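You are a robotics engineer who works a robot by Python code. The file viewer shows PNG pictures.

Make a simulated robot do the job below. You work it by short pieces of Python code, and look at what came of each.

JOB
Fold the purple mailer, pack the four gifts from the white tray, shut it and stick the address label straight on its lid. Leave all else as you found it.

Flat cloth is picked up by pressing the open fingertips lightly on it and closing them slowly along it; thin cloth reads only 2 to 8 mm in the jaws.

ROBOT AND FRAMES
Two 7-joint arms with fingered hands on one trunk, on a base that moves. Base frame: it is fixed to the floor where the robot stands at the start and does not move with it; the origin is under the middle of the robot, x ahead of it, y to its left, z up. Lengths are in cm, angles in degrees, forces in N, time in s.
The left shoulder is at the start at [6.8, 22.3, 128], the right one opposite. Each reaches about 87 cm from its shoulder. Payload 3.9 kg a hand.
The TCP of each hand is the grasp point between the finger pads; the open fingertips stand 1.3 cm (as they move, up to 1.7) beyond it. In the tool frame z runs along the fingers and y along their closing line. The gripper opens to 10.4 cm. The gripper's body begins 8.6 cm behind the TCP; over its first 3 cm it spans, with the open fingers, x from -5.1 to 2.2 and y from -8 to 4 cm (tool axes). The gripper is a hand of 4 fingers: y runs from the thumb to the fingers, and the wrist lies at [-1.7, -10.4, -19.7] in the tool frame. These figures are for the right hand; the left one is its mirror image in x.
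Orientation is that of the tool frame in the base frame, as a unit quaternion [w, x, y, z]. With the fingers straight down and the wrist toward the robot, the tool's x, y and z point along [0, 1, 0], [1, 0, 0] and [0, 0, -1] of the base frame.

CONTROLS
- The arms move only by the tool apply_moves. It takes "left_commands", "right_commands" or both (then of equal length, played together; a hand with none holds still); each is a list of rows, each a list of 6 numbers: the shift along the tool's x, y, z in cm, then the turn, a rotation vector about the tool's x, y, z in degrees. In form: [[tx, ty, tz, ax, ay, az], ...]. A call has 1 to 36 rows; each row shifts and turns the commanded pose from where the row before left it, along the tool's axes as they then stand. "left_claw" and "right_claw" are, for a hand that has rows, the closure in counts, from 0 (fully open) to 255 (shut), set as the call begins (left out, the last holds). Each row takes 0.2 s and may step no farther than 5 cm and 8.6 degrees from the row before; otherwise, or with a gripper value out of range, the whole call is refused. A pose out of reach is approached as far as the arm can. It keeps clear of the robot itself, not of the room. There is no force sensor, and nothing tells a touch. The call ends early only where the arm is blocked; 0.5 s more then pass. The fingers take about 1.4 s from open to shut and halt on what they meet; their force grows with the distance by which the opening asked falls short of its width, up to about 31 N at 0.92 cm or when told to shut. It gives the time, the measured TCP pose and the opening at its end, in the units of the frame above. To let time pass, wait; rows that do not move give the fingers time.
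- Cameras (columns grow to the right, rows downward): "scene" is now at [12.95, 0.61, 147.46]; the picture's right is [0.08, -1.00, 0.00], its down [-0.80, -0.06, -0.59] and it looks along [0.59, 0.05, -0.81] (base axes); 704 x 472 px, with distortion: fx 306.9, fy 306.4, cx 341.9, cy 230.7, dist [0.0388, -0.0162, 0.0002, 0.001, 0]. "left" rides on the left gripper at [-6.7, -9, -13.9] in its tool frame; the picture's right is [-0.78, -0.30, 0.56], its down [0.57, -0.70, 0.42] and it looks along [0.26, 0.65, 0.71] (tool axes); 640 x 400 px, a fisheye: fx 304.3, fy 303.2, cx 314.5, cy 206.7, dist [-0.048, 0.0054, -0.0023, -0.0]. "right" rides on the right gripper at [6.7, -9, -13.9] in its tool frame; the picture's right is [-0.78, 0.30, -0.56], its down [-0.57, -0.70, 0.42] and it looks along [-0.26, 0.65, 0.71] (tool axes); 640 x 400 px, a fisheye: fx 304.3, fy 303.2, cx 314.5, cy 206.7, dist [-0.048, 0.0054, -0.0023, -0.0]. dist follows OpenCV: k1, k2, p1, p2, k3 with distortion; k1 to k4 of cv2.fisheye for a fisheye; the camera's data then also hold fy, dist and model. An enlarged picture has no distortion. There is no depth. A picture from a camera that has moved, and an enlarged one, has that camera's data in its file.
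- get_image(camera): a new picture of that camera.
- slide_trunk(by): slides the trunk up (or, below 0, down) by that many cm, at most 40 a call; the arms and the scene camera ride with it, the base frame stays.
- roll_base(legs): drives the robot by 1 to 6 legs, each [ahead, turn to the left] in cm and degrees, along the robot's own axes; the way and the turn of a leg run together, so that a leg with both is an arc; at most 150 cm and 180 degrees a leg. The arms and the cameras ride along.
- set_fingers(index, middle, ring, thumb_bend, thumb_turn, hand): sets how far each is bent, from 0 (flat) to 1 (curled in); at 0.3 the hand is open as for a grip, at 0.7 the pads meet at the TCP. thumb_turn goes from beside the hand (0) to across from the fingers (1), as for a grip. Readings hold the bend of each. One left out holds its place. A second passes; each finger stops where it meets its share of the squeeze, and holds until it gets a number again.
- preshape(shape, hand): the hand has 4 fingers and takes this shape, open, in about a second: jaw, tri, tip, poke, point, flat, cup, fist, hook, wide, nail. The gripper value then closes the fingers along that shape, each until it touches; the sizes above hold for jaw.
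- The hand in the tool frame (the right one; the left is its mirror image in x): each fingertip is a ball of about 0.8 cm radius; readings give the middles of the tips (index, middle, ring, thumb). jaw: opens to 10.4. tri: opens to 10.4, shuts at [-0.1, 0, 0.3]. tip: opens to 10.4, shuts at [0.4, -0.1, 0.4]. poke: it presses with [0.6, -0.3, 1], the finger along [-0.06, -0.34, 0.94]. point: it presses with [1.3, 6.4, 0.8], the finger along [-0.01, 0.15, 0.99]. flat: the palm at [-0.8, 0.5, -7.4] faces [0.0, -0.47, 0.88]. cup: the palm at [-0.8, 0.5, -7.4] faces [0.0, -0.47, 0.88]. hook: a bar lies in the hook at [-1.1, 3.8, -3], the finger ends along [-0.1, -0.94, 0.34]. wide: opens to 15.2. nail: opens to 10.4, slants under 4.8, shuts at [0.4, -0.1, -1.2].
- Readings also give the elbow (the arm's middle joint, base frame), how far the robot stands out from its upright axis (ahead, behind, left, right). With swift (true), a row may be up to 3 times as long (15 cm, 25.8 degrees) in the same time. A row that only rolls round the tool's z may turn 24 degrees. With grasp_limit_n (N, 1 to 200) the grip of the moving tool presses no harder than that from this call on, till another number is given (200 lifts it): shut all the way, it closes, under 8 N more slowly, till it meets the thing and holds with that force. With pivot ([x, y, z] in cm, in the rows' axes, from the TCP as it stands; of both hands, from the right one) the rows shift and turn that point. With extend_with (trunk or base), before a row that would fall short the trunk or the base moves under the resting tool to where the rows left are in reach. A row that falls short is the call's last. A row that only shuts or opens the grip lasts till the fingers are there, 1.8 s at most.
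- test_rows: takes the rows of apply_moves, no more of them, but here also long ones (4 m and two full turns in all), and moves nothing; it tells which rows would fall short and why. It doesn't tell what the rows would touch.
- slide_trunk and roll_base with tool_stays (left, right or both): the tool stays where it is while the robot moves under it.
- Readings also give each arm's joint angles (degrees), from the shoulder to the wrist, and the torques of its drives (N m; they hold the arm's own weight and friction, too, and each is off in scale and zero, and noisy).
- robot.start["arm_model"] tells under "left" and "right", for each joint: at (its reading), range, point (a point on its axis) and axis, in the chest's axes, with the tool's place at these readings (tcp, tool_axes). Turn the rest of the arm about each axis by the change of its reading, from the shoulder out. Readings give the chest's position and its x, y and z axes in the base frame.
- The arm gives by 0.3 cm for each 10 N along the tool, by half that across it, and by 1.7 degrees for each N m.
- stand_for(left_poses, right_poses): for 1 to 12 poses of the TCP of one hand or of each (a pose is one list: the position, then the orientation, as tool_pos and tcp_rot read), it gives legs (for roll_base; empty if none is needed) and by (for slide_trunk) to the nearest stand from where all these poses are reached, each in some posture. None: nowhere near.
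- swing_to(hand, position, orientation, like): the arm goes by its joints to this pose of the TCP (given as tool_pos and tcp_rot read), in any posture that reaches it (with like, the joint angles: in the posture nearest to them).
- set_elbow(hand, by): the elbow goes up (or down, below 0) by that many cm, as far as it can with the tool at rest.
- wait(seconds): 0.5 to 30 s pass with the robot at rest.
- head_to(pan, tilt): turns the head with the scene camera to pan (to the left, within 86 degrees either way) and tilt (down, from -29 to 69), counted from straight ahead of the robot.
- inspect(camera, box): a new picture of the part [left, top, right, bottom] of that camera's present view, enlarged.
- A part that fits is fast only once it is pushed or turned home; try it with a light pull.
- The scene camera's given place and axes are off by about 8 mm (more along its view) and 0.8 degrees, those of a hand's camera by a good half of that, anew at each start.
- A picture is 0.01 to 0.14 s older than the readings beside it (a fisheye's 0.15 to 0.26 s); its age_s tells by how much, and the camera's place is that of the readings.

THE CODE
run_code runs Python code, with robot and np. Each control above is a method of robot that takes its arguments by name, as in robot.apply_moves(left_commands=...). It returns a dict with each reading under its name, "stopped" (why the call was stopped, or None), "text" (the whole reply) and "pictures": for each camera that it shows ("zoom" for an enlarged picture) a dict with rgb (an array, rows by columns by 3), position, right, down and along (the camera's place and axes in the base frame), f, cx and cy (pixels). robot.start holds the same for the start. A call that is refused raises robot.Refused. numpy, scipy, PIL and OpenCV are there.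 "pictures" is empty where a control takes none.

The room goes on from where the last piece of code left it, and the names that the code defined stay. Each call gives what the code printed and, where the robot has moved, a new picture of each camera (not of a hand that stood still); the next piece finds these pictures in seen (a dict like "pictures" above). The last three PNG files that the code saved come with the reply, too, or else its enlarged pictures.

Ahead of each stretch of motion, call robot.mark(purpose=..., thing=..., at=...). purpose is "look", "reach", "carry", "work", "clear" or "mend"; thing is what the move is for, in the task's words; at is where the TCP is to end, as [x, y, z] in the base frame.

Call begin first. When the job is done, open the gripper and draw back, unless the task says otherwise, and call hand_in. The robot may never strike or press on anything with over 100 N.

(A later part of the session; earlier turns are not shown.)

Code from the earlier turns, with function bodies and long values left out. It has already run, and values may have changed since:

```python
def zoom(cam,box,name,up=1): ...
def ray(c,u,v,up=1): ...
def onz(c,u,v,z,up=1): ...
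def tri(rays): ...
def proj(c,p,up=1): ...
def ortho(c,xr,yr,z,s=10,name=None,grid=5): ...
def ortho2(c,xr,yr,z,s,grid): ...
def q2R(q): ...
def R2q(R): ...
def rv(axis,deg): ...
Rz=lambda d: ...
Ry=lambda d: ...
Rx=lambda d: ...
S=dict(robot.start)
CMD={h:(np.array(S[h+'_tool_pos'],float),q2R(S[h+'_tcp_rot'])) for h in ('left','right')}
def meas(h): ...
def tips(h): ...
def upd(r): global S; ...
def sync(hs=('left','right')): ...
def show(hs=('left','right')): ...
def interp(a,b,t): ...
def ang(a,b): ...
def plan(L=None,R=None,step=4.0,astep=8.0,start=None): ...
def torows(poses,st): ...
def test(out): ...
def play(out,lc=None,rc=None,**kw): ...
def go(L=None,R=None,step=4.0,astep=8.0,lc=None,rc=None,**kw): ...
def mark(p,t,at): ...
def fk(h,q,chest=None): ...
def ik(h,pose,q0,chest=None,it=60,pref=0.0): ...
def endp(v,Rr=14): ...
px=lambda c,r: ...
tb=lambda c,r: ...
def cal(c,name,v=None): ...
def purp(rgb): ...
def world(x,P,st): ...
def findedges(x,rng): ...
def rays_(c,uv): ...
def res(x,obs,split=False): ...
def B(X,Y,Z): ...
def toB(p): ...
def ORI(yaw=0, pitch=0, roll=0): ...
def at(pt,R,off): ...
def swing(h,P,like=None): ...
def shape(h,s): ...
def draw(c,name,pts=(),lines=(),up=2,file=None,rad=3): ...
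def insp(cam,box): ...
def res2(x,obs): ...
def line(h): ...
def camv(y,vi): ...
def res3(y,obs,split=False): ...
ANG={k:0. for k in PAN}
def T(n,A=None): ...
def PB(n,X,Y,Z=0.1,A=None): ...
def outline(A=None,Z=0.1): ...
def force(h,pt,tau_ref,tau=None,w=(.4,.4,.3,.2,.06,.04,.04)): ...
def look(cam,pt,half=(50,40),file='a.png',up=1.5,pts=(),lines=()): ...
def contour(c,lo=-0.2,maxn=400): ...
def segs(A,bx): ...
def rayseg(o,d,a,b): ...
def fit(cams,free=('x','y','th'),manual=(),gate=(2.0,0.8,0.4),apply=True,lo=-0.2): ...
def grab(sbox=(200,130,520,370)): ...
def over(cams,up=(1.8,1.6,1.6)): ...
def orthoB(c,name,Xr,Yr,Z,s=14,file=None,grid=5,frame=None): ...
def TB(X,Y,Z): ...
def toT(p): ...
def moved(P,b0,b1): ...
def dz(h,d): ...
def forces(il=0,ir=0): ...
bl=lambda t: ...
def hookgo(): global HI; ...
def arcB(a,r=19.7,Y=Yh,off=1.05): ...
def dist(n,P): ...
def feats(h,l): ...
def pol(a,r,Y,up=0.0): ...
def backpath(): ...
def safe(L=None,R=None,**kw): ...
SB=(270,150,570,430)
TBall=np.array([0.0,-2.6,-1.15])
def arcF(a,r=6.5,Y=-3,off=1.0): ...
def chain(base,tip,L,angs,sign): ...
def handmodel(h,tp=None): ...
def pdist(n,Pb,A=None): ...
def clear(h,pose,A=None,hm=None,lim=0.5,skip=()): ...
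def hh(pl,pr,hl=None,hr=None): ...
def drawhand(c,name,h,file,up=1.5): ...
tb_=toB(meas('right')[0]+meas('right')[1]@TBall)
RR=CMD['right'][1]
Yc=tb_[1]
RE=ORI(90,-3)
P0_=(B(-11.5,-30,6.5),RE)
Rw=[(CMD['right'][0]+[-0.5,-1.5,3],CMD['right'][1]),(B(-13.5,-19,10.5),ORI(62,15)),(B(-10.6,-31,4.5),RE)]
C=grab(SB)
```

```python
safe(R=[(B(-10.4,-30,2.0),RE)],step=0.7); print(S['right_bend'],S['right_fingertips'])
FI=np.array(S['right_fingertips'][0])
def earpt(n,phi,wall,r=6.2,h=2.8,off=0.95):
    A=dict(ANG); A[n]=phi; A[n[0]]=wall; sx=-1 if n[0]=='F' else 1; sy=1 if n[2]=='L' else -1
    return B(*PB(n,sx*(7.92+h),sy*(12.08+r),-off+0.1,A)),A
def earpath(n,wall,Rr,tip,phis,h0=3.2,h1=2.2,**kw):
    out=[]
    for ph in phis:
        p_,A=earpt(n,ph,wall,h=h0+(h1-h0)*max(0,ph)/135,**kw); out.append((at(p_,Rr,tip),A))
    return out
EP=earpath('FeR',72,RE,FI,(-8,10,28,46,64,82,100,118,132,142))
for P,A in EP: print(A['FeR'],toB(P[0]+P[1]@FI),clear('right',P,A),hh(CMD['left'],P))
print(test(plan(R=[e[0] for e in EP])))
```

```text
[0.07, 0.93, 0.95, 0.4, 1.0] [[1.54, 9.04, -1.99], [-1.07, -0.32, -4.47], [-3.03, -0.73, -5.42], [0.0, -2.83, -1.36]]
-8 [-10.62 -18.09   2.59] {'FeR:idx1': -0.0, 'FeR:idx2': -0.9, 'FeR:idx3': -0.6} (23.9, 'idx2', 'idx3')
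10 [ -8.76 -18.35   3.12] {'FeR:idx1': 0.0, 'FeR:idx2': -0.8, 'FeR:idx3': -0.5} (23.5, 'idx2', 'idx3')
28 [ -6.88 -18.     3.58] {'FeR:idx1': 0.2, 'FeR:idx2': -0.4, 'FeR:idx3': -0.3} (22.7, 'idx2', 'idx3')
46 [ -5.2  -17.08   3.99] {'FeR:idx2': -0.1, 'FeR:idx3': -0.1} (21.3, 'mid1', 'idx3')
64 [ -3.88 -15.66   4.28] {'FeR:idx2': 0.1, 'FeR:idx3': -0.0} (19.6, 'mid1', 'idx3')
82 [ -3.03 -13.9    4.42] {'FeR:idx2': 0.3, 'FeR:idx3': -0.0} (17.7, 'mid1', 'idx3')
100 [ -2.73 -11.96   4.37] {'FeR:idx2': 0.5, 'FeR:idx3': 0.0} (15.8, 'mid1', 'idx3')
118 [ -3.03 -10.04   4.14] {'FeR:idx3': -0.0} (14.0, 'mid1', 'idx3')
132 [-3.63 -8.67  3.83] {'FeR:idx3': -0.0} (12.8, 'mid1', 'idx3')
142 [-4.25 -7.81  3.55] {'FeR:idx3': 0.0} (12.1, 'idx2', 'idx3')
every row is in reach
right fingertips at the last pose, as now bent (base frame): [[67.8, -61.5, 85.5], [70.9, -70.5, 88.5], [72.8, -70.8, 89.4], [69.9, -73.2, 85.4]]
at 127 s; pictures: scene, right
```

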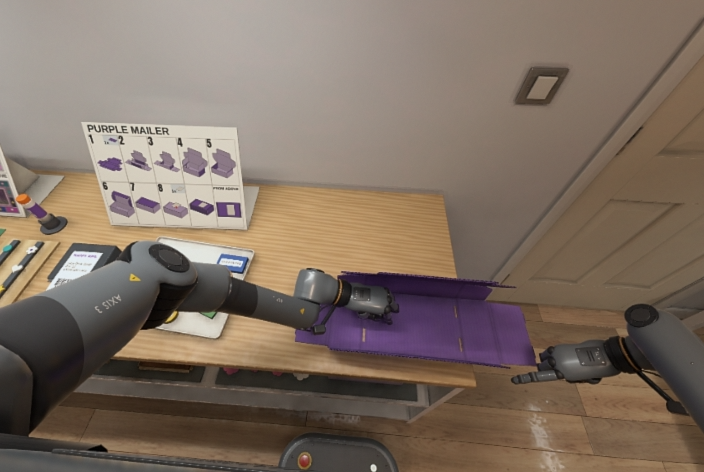

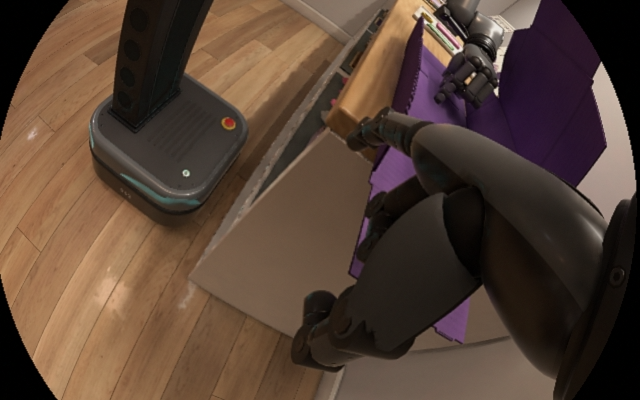

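```python
mark('work','purple mailer: fold the front right ear in',EP[-1][0][0])
safe(R=[e[0] for e in EP],step=2.2); line('right'); line('left'); print(S['right_bend'])
ANG.update(FeR=135); C=grab((320,240,540,400)); fit(C,free=('x','y','th','F','FeR'),gate=(1.5,0.7,0.4),lo=-0.04); over(C)
```

```text
r cmdz 84.04 err [ 0.03 -0.01 -0.09] [ 0.01  0.17 -0.14] tau [7.5, 8.8, 5.98, 6.12, -0.08, -0.27, -0.09] tips [1.57, 9.23, -1.92] [0.0, -2.83, -1.36]
l cmdz 82.38 err [ 0.36 -0.24  0.71] [-0.75  0.25 -0.12] tau [7.13, 1.72, -0.1, 1.43, -0.63, -1.18, -0.17] tips [-0.74, 0.16, 0.35] [-0.69, -0.38, -3.95]
[0.01, 0.93, 0.95, 0.4, 1.0]
fit {'x': 71.73, 'y': -53.48, 'th': 2.53, 'F': 69.32, 'FeR': 139.99} n [(378, 400), (339, 400), (330, 400)] rms 0.11
at 130 s; pictures: scene, right, a.png, b.png, c.png
```

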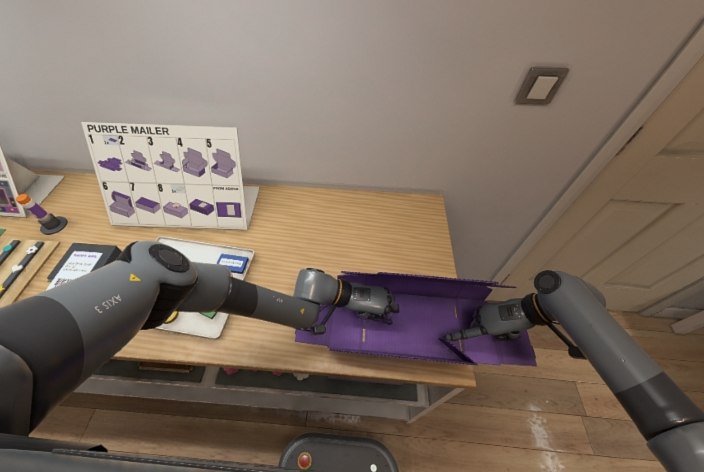

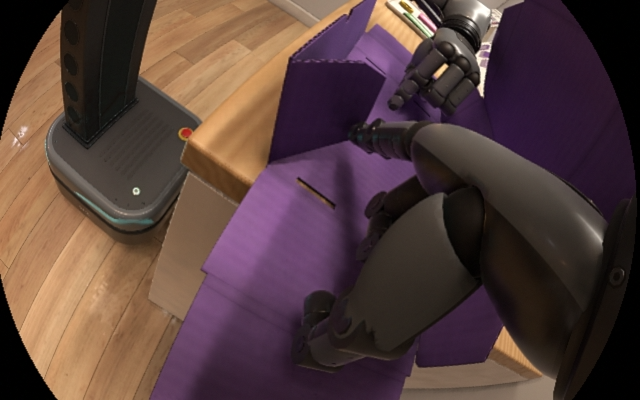

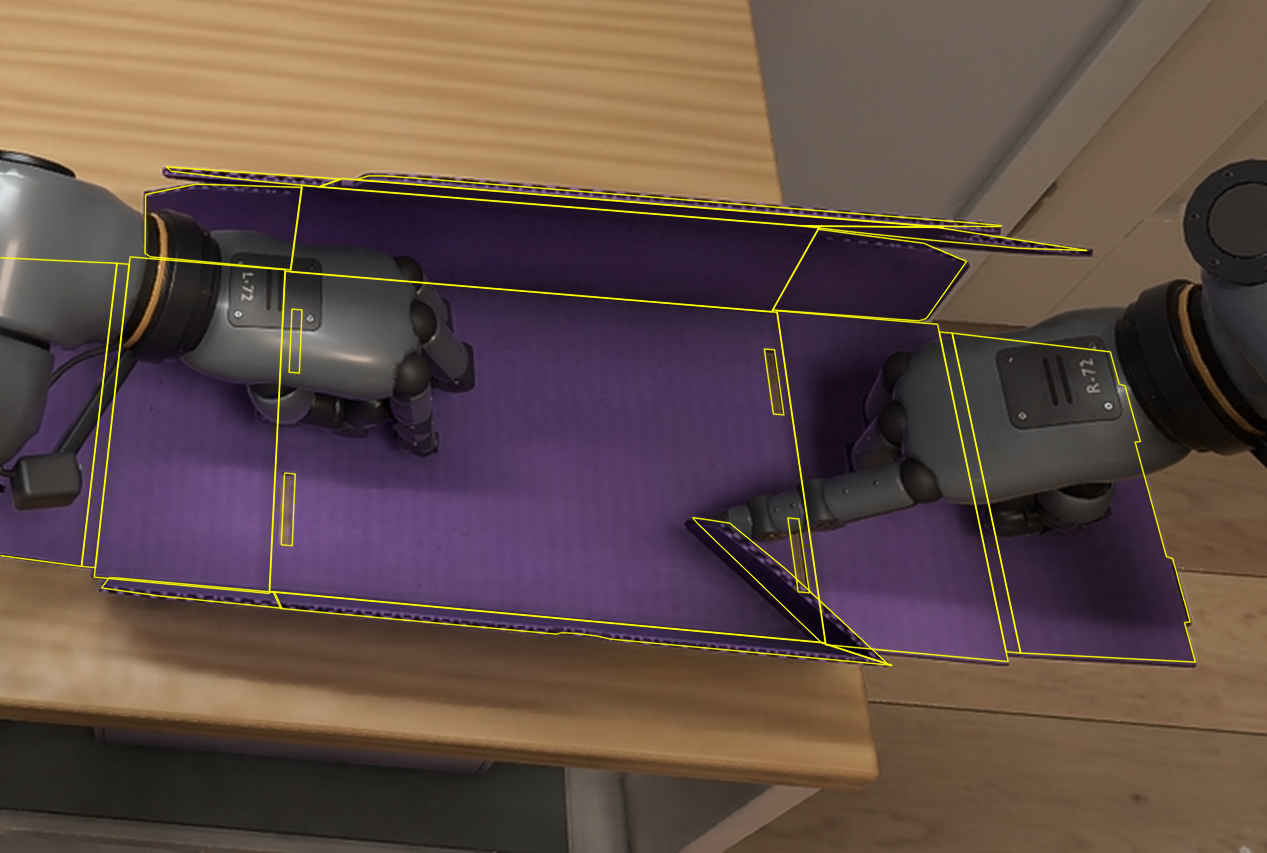

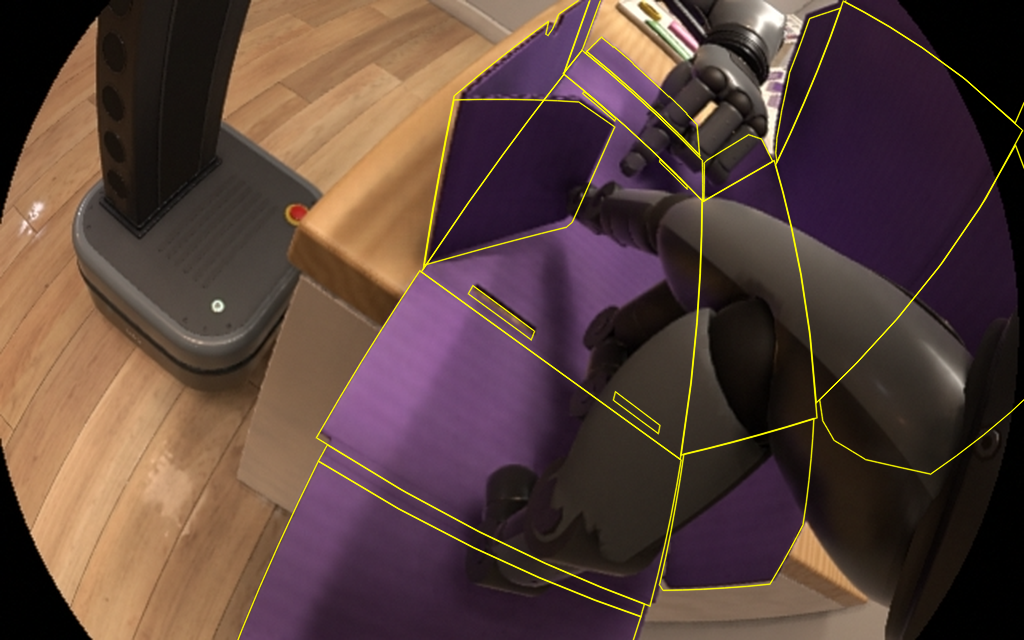

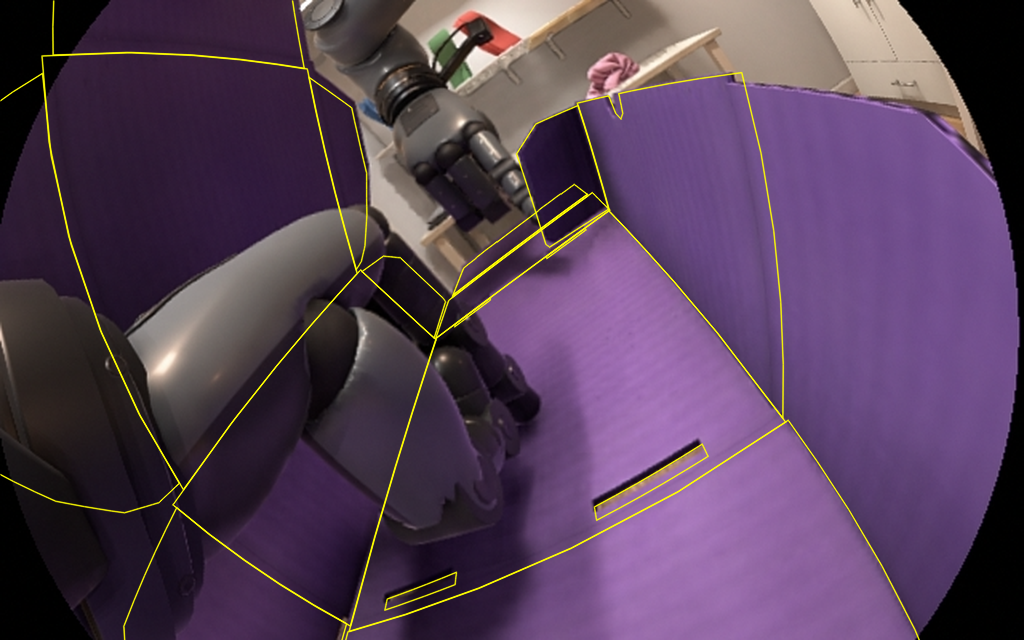

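```python
FI=np.array([1.56,9.2,-1.95])
P,A=earpath('FeR',72,RE,FI,(152,),h1=2.2)[0]
safe(R=[P],step=0.7); line('right')
C=grab((320,240,540,400)); fit(C,free=('x','y','th','F','FeR'),gate=(1.5,0.7,0.4),lo=-0.04); over(C[:2])
```

```text
r cmdz 83.76 err [-0.    0.04 -0.05] [ 0.01  0.17 -0.14] tau [7.36, 8.22, 6.14, 6.2, -0.22, -0.34, -0.08] tips [1.71, 9.98, -3.06] [0.0, -2.83, -1.36]
fit {'x': 71.72, 'y': -53.46, 'th': 2.45, 'F': 68.85, 'FeR': 148.66} n [(381, 400), (353, 400), (314, 400)] rms 0.12
at 131 s; pictures: scene, right, a.png, b.png
```

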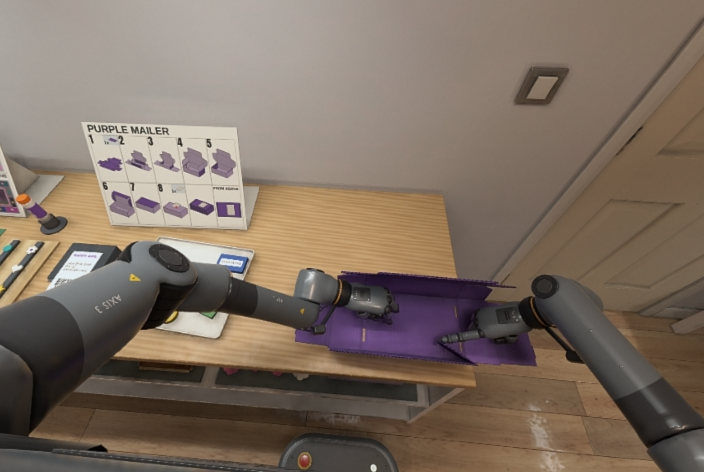

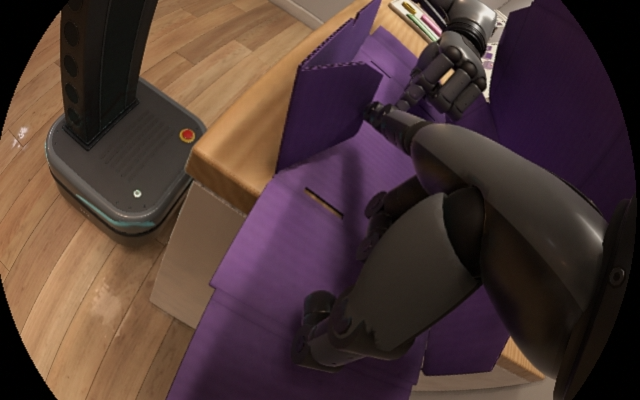

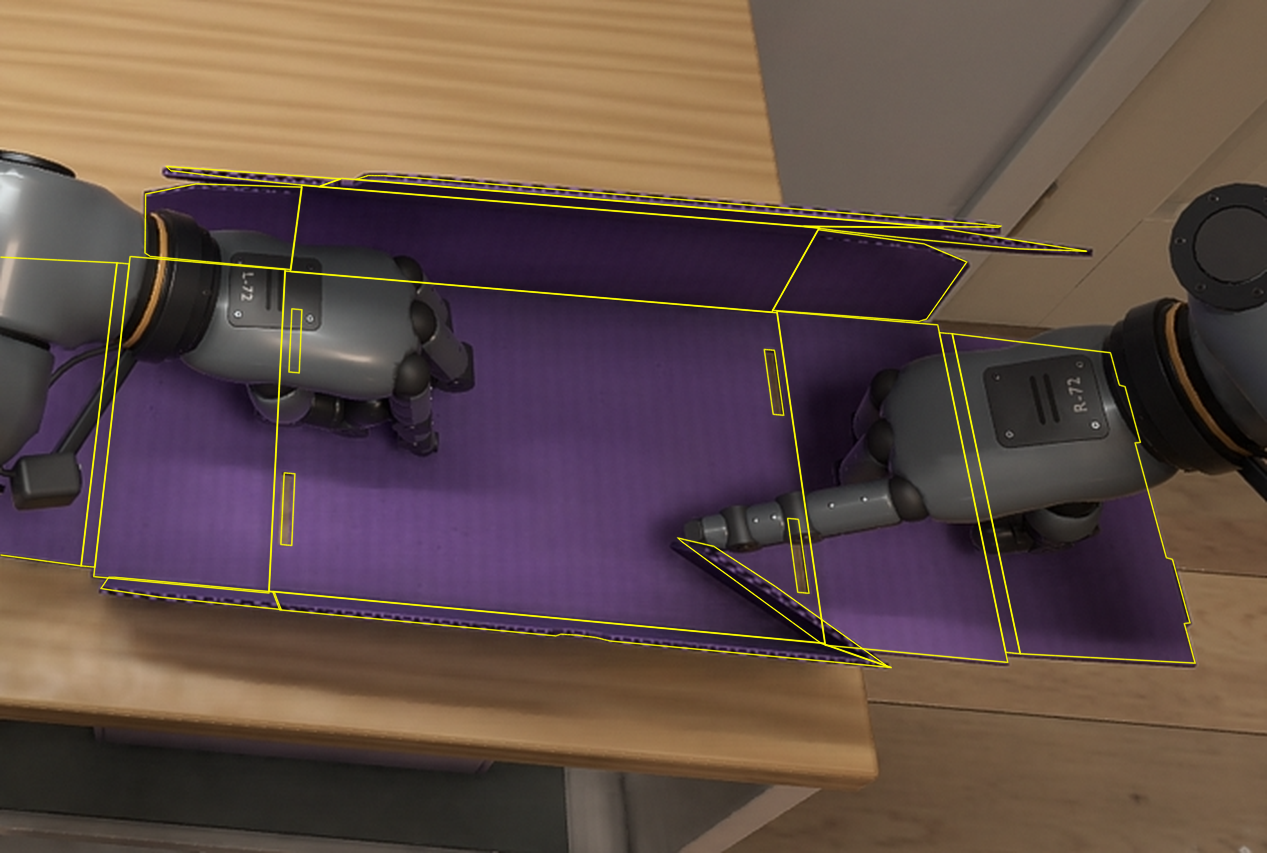

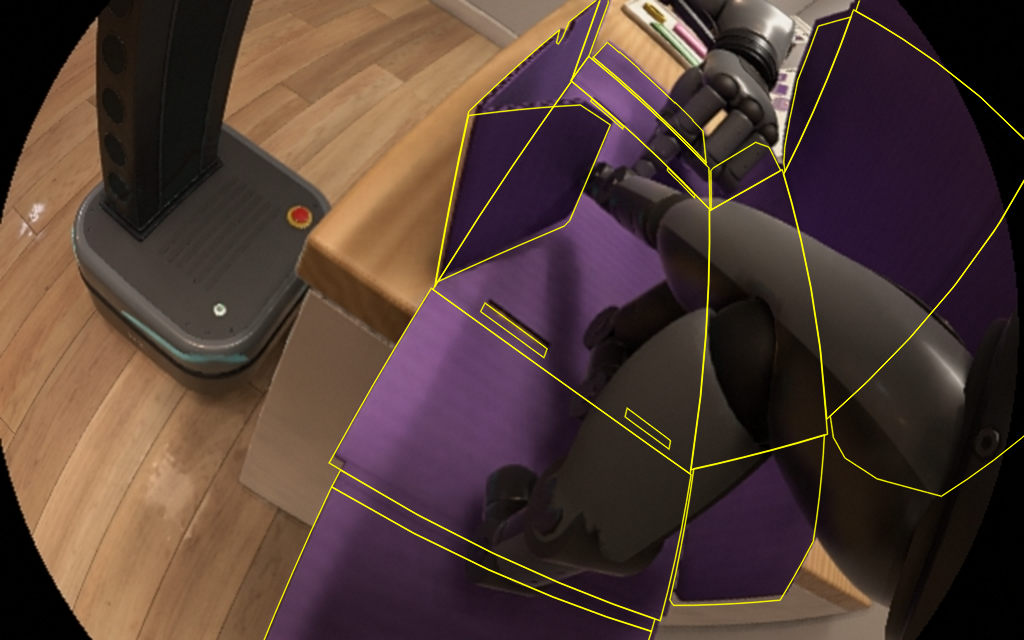

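```python
FI=np.array(S['right_fingertips'][0])
EP=earpath('FeR',70,RE,FI,(156,165),h0=2.8,h1=2.6,r=6.5)
for P,A in EP: print(clear('right',P,A))
safe(R=[e[0] for e in EP],step=0.8); line('right')
ANG.update(FeR=162); C=grab((320,240,540,400)); fit(C,free=('x','y','th','F','FeR'),gate=(1.5,0.7,0.4),lo=-0.04)
EP=earpath('FeR',70,RE,FI,(150,130,110,90,70),h0=2.6,h1=2.6,r=6.5)
mark('clear','purple mailer: front right ear',EP[-1][0][0])
safe(R=[e[0] for e in EP],step=2.5); line('right')
ANG.update(FeR=90); C=grab((320,240,540,400)); fit(C,free=('x','y','th','F','FeR'),gate=(1.5,0.7,0.4),lo=-0.04); over(C)
```

```text
{'FeR:idx3': 0.0}
{'FeR:idx3': 0.0}
r cmdz 82.86 err [ 0.15 -0.05 -0.01] [ 0.01  0.29 -0.14] tau [6.96, 8.13, 5.72, 6.61, 0.04, -0.3, -0.09] tips [1.67, 10.26, -3.22] [0.0, -2.83, -1.36]
fit {'x': 71.66, 'y': -53.48, 'th': 2.47, 'F': 69.13, 'FeR': 160.39} n [(379, 400), (317, 400), (317, 400)] rms 0.11 
r cmdz 83.98 err [0.07 0.11 0.03] [ 0.01  0.29 -0.03] tau [8.4, 10.38, 6.22, 6.06, -0.16, -0.22, 0.05] tips [1.66, 9.46, -2.36] [0.0, -2.83, -1.36]
fit {'x': 71.65, 'y': -53.48, 'th': 2.37, 'F': 68.94, 'FeR': 92.15} n [(383, 400), (348, 400), (323, 400)] rms 0.11
at 134 s; pictures: scene, right, a.png, b.png, c.png
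```

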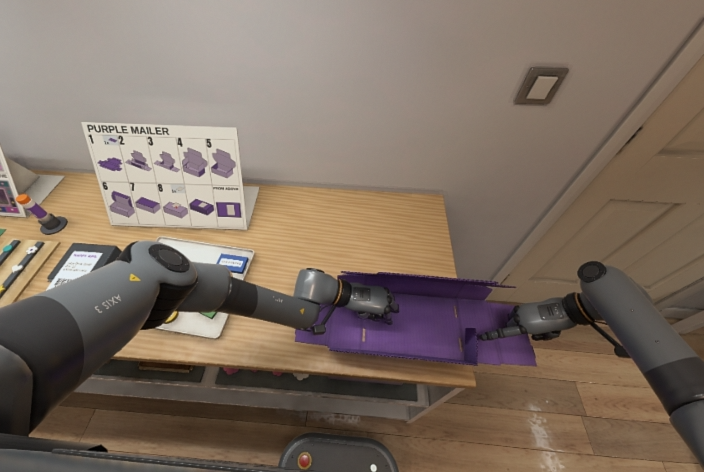

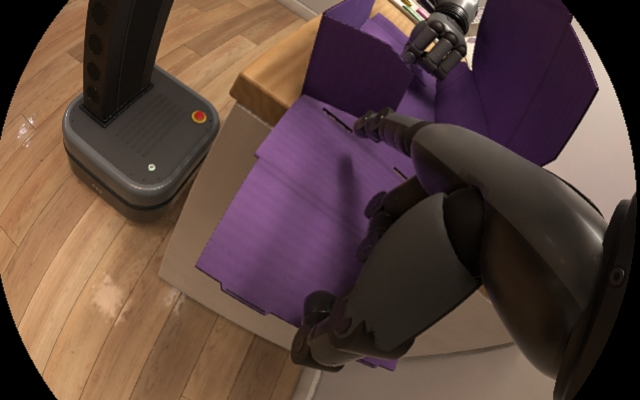

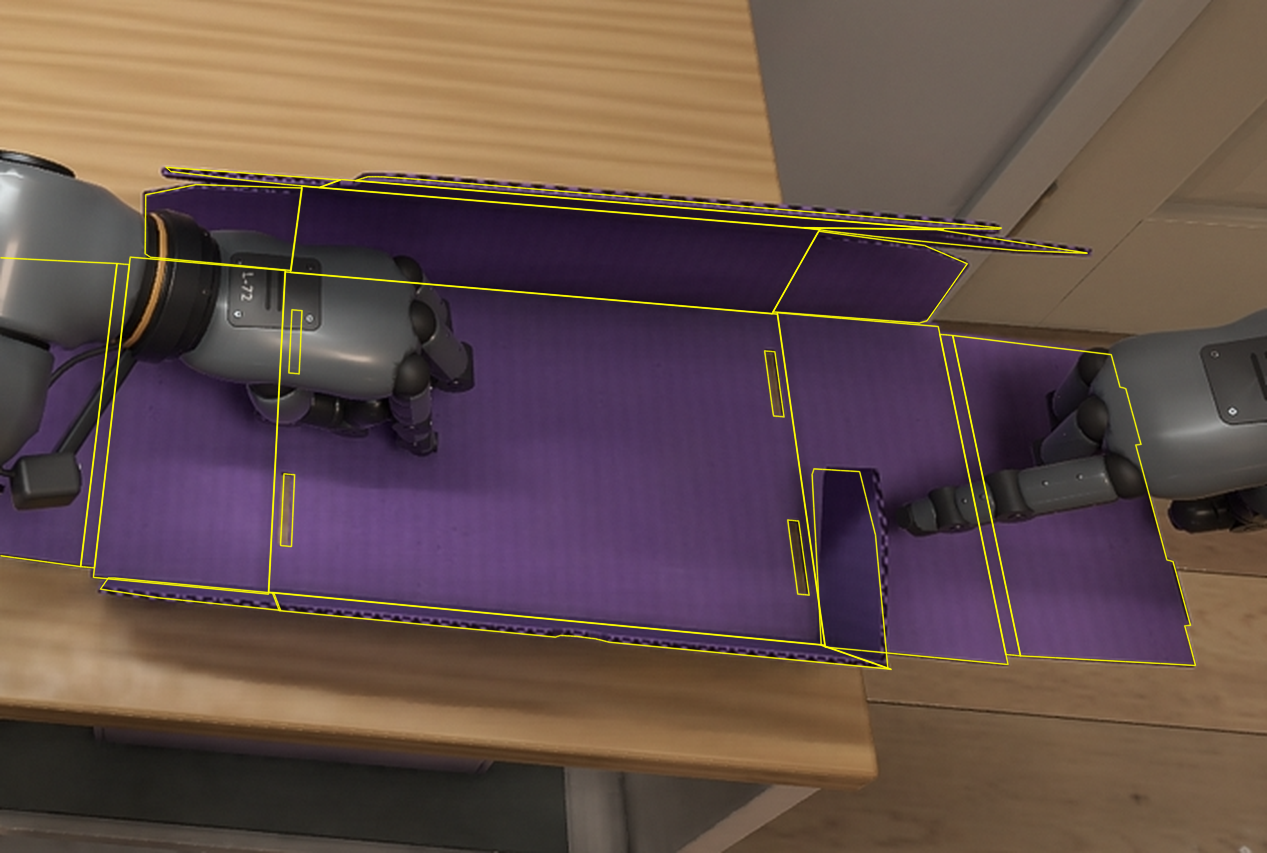

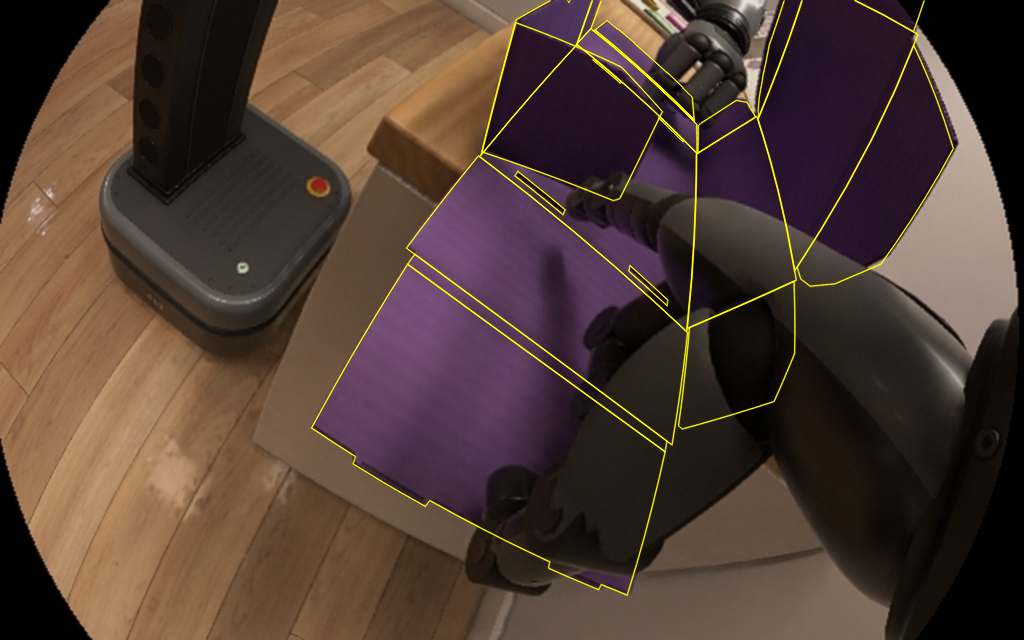

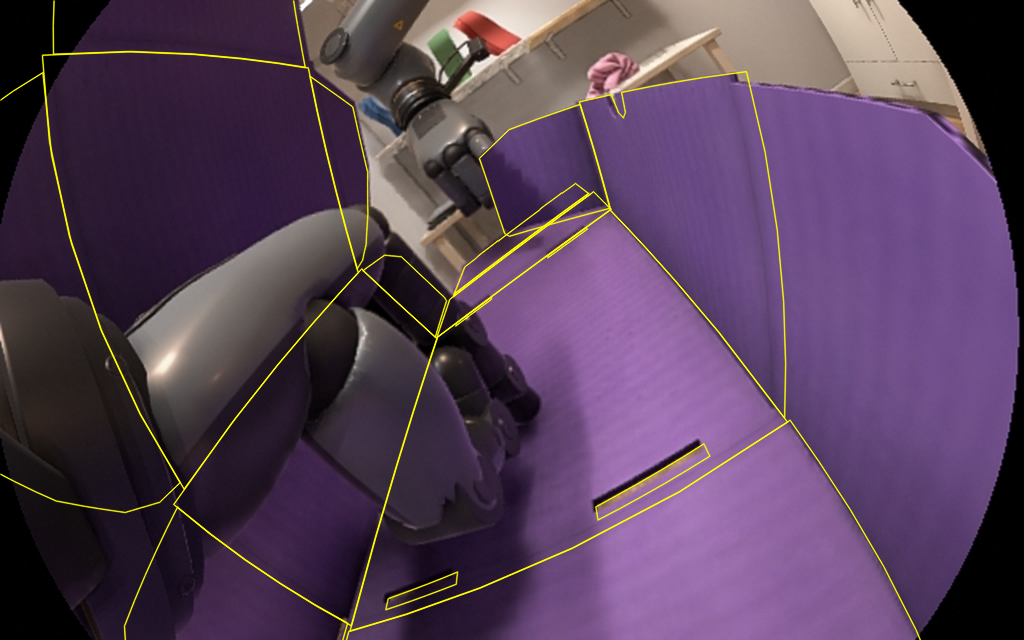

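```python
ANG['FeR']=90; FI=np.array([1.65,9.7,-2.6])
hmF=handmodel('right',[FI.tolist()]+S['right_fingertips'][1:])
def backear(n,phis,tip,sg=1,y0=92,y1=58,wall=86,pitch=-3):
    out=[]
    for ph in phis:
        yaw=np.interp(ph,[0,70,163],[y0,y0-10,y1]); p_,A=earpt(n,ph,wall,r=6.3,h=np.interp(ph,[0,160],[3.4,2.7])); out.append((at(p_,ORI(sg*yaw,pitch),tip),A))
    return out
EP=backear('BeR',(-10,8,26,44,62,80,98,116,134,150,164),FI)
pre=[at(B(1,-21.5,4.2),RE,FI),at(B(9.9,-21.5,3.6),ORI(92,-3),FI)]
print([clear('right',P,hm=hmF) for P in plan(R=pre)['right']])
for P,A in EP: print(A['BeR'],toB(P[0]+P[1]@FI),clear('right',P,A,hmF),hh(CMD['left'],P,None,hmF))
print(test(plan(R=pre+[e[0] for e in EP])))
```

```text
[{}, {}, {}, {}, {}]
-10 [ 10.19 -18.12   3.35] {'BeR:idx2': -0.2, 'BeR:idx3': -0.1} (23.2, 'mid1', 'idx3')
8 [  8.21 -18.45   3.45] {'BeR:idx2': 0.0, 'BeR:idx3': 0.0} (22.9, 'mid1', 'idx3')
26 [  6.23 -18.16   3.51] {'BeR:idx2': 0.2, 'BeR:idx3': 0.0} (22.1, 'mid1', 'idx3')
44 [  4.44 -17.26   3.56] {'BeR:idx2': 0.4, 'BeR:idx3': 0.0} (20.9, 'mid1', 'idx3')
62 [  3.01 -15.86   3.58] {'BeR:idx3': -0.0} (19.4, 'mid1', 'idx3')
80 [  2.08 -14.08   3.57] {'BeR:idx3': -0.0} (17.5, 'mid1', 'idx3')
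98 [  1.74 -12.11   3.51] {'BeR:idx3': -0.0} (15.5, 'mid1', 'idx3')
116 [  2.03 -10.13   3.41] {'BeR:idx3': 0.0} (13.6, 'mid1', 'idx3')
134 [ 2.92 -8.34  3.27] {'BeR:idx3': 0.0, 'flR:palm': 0.4} (11.9, 'mid1', 'idx3')
150 [ 4.13 -7.04  3.12] {'BeR:idx3': -0.0, 'flR:palm': -0.3} (10.9, 'mid1', 'idx3')
164 [ 5.46 -6.23  2.98] {'BeR:idx3': -0.0, 'flR:rng1': 0.0, 'flR:palm': -0.8, 'flR:wrist': -0.2} (10.5, 'mid1', 'idx3')
right hand would fall short: row 3, 4, 5 (row 3: the arm is stretched; short by 1.9 cm and 0.0 degrees; another posture of the arm reaches the last pose; with extend_with the robot looks for a place from which the rows are in reach)
right fingertips at the last pose, as now bent (base frame): [[77.2, -59.6, 84.8], [74.9, -69.4, 87.4], [76.4, -70.6, 88.3], [72.6, -71.2, 84.3]]
at 134 s; pictures: scene
```

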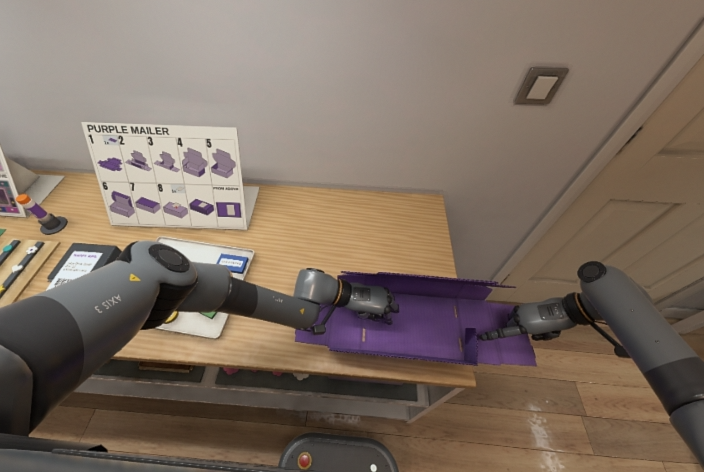

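```python
EP=backear('BeR',(-12,8,26,44,62,80,98,116,134,150,164),FI,y0=76,y1=46)
pre=[at(B(1,-21.5,4.2),ORI(82,-3),FI),at(B(10.0,-21.0,3.6),ORI(76,-3),FI)]
print([clear('right',P,hm=hmF) for P in plan(R=pre)['right']])
for P,A in EP: print(A['BeR'],toB(P[0]+P[1]@FI),clear('right',P,A,hmF),hh(CMD['left'],P,None,hmF))
print(test(plan(R=pre+[e[0] for e in EP])))
```

```text
[{}, {}, {}, {}]
-12 [ 10.4  -18.04   3.34] {'BeR:idx1': 0.4, 'BeR:idx2': -0.6, 'BeR:idx3': -0.3} (23.3, 'mid1', 'idx3')
8 [  8.21 -18.45   3.45] {'BeR:idx2': -0.2, 'BeR:idx3': -0.1} (22.9, 'mid1', 'idx3')
26 [  6.23 -18.16   3.51] {'BeR:idx2': 0.1, 'BeR:idx3': 0.0} (22.1, 'mid1', 'idx3')
44 [  4.44 -17.26   3.56] {'BeR:idx2': 0.2, 'BeR:idx3': 0.0} (20.9, 'mid1', 'idx3')
62 [  3.01 -15.86   3.58] {'BeR:idx2': 0.4, 'BeR:idx3': 0.0} (19.4, 'mid1', 'idx3')
80 [  2.08 -14.08   3.57] {'BeR:idx3': -0.0} (17.5, 'mid1', 'idx3')
98 [  1.74 -12.11   3.51] {'BeR:idx3': 0.0} (15.5, 'mid1', 'idx3')
116 [  2.03 -10.13   3.41] {'BeR:idx3': 0.0} (13.6, 'mid1', 'idx3')
134 [ 2.92 -8.34  3.27] {'BeR:idx3': 0.0} (11.9, 'mid1', 'idx3')
150 [ 4.13 -7.04  3.12] {'BeR:idx3': 0.0} (10.9, 'mid1', 'idx3')
164 [ 5.46 -6.23  2.98] {'BeR:idx3': -0.0} (10.5, 'mid1', 'idx3')
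right hand would fall short: row 4 (row 4: the arm is stretched; short by 3.7 cm and 3.0 degrees; another posture of the arm reaches the last pose; with extend_with the robot looks for a place from which the rows are in reach)
right fingertips at the last pose, as now bent (base frame): [[77.2, -59.6, 84.7], [72.9, -68.7, 87.3], [74.1, -70.2, 88.3], [70.3, -69.9, 84.3]]
at 134 s; pictures: scene
```

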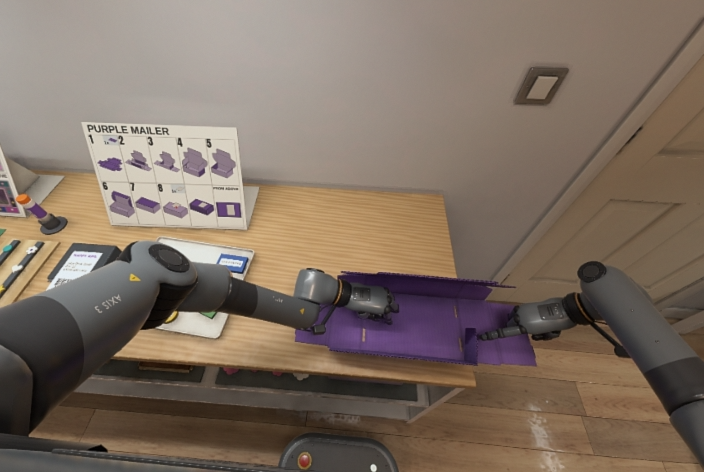

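```python
mark('reach','purple mailer: back right ear',pre[-1][0])
r=upd(robot.slide_trunk(by=-10,tool_stays='both')); line('left'); line('right')
pre=[at(B(1,-20.8,4.2),ORI(80,-3),FI),at(B(9.9,-20.7,3.6),ORI(74,-3),FI)]
EP=backear('BeR',(-10,8,26,44,62,80,98,116,134,150,164),FI,y0=74,y1=46)
print([clear('right',P,hm=hmF) for P in plan(R=pre,step=2)['right']])
safe(R=pre,step=4); print(S['right_fingertips'][0])
mark('work','purple mailer: fold the back right ear in',EP[-1][0][0])
safe(R=[e[0] for e in EP],step=2.2); line('right'); line('left')
ANG.update(BeR=160); SB2=(330,220,560,385); C=grab(SB2); fit(C,free=('x','y','th','B','BeR'),gate=(1.5,0.7,0.4),lo=-0.04); over(C)
```

```text
l cmdz 82.38 err [ 0.28 -0.24  0.57] [-0.74  0.14 -0.09] tau [8.25, 2.04, 1.24, 1.92, -0.4, -0.79, -0.13] tips [-0.74, 0.3, 0.4] [-0.69, -0.38, -3.95]
r cmdz 83.98 err [0.1  0.09 0.02] [-0.1   0.18 -0.03] tau [8.36, 11.1, 7.48, 5.45, -0.1, -0.12, -0.04] tips [1.66, 9.46, -2.36] [0.0, -2.83, -1.36]
[{}, {}, {}, {}, {}, {'BeR:idx3': 0.5}, {}]
[1.66, 9.46, -2.36]
r cmdz 82.89 err [ 0.02 -0.01 -0.06] [0.05 0.31 0.04] tau [6.55, 6.72, 6.55, 7.84, -0.53, 0.62, 0.03] tips [1.64, 9.54, -2.28] [0.0, -2.83, -1.36]
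l cmdz 82.38 err [ 0.23 -0.26  0.57] [-0.75  0.17  0.02] tau [8.39, 2.46, 1.35, 1.48, -0.34, -0.97, -0.18] tips [-0.66, 0.24, 0.42] [-0.69, -0.38, -3.95]
fit {'x': 71.75, 'y': -53.48, 'th': 2.46, 'B': 82.64, 'BeR': 842.14} n [(281, 400), (400, 400), (292, 400)] rms 0.11
at 142 s; pictures: scene, right, a.png, b.png, c.png
```

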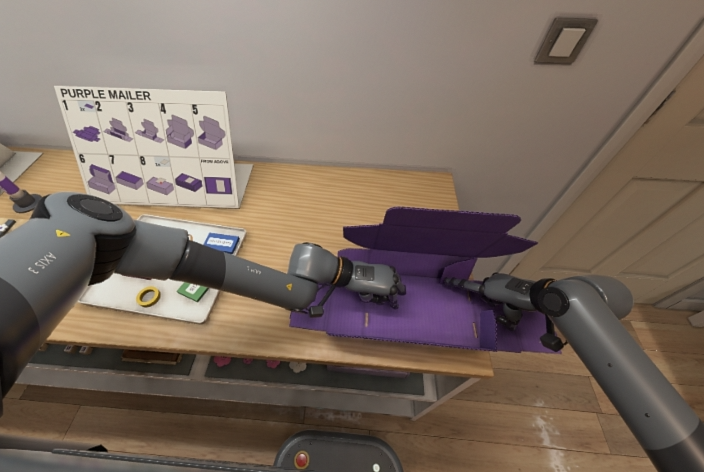

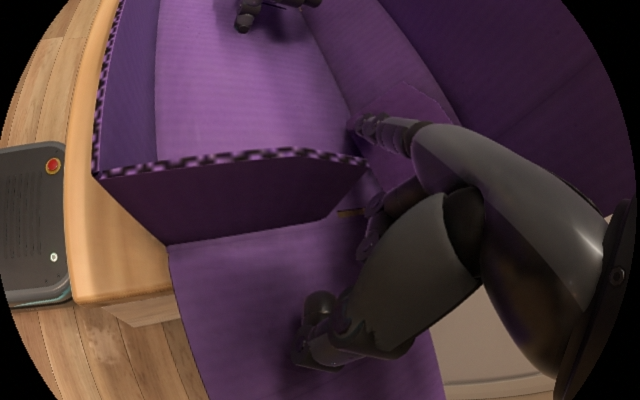

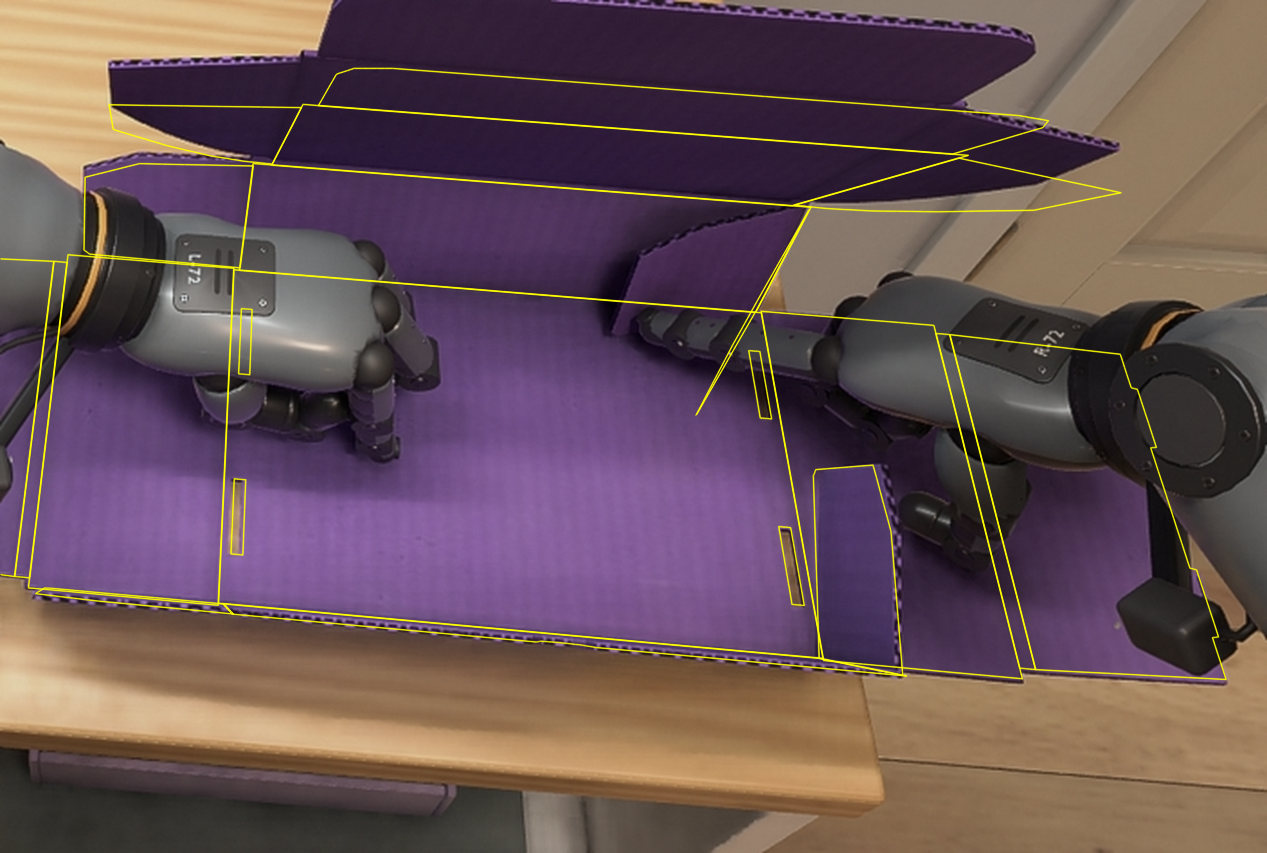

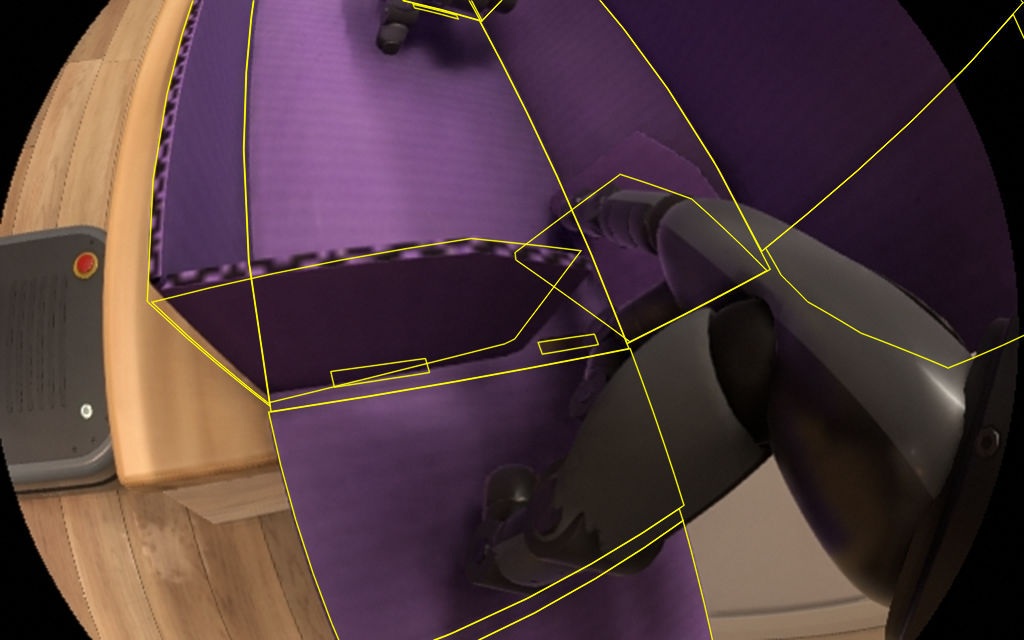

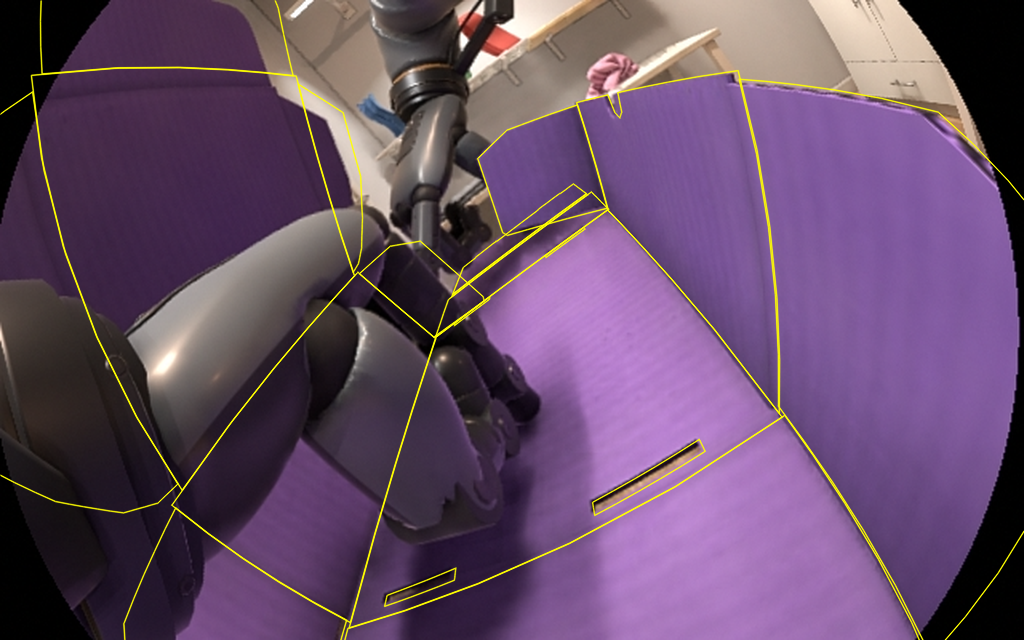

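```python
ANG.update(B=78,BeR=157); fit(C,free=('B','lid'),gate=(1.5,0.7,0.4),lo=-0.04)
fit(C,free=('B','BeR'),manual=[('scene',C[0][1],1.8,612,331,'BeR',(8.35,-19.45)),('scene',C[0][1],1.8,638,256,'BeR',(13.83,-19.48)),('right',C[1][1],1.6,640,131,'BeR',(13.83,-19.48))],gate=(0.5,),lo=-0.04); over(C[:1])
```

```text
fit {'B': 80.07, 'lid': 29.34} n [(388, 400), (400, 400), (347, 400)] rms 0.09 
fit {'B': 80.09, 'BeR': 162.58} n [(388, 400), (400, 400), (348, 400)] rms 0.10 ('man', array([0.05, 0.14, 0.32]))
at 142 s; pictures: a.png
```

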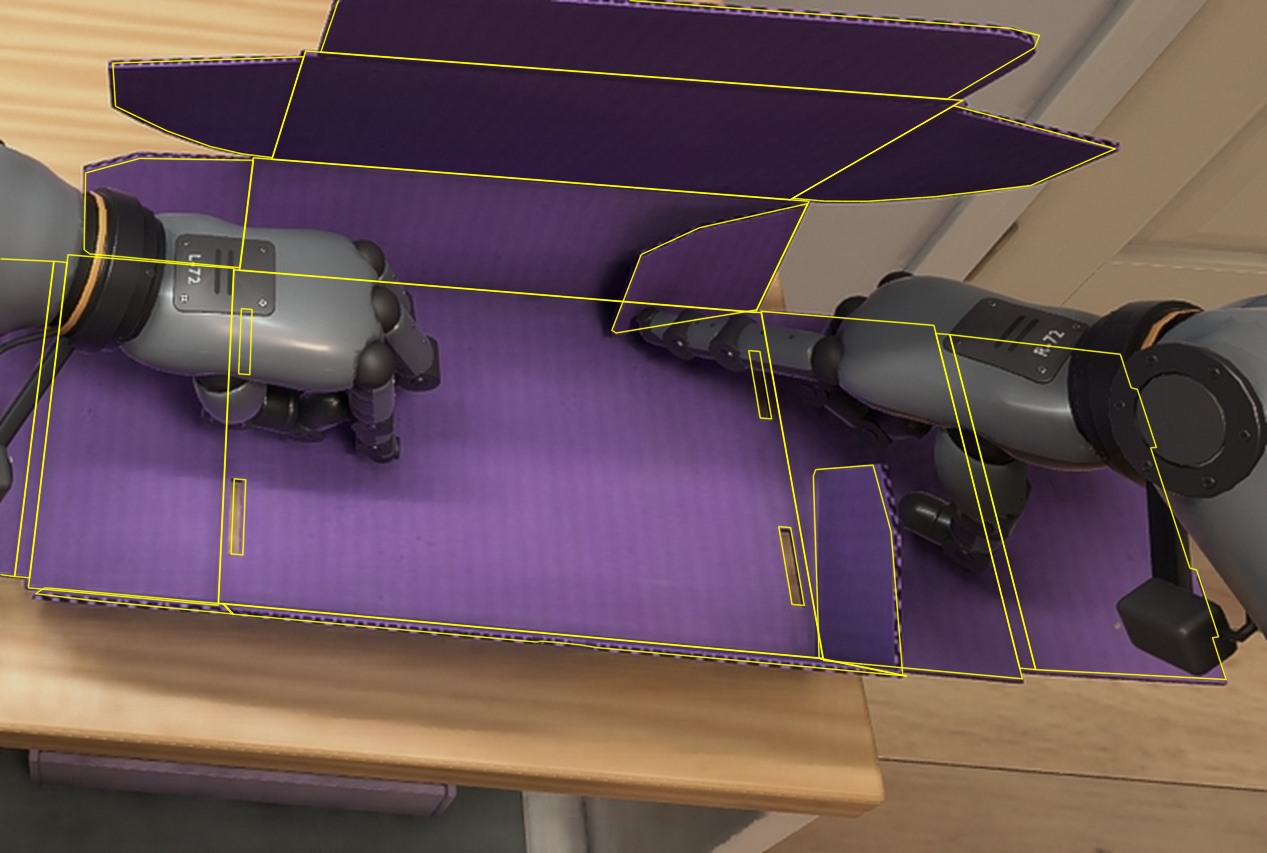

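```python
EP=backear('BeR',(148,128,108,88,68),FI,y0=74,y1=46,wall=81)
W=[e[0] for e in EP]+[at(B(2,-20,5),ORI(66,0),FI)]
mark('clear','purple mailer: back right ear',W[-1][0])
safe(R=W,step=3); line('right')
ANG.update(BeR=90); SB2=(320,195,570,380); C=grab(SB2); fit(C,free=('x','y','th','B','lid','F'),gate=(1.5,0.7,0.4),lo=-0.04); over(C)
print(PB('lid',24.5,-11.2),PB('flR',22.2,-18),PB('flR',25,-18),PB('BeR',15.05,-17.07),PB('FeR',-15.2,-17.1))
```

```text
r cmdz 84.40 err [-0.04 -0.01  0.01] [ 0.09 -0.13  0.11] tau [7.17, 12.9, 7.43, 5.94, -0.14, 0.07, 0.02] tips [1.59, 9.49, -2.35] [0.0, -2.83, -1.36]
fit {'x': 71.74, 'y': -53.53, 'th': 2.16, 'B': 76.58, 'lid': 27.86, 'F': 68.35} n [(394, 400), (359, 400), (356, 400)] rms 0.13 
[  7.51 -11.2   16.19] [  7.74 -17.99  13.87] [  7.04 -17.99  16.58] [  4.69 -12.05   8.2 ] [ -5.96 -12.1    8.71]
at 144 s; pictures: scene, right, a.png, b.png, c.png
```

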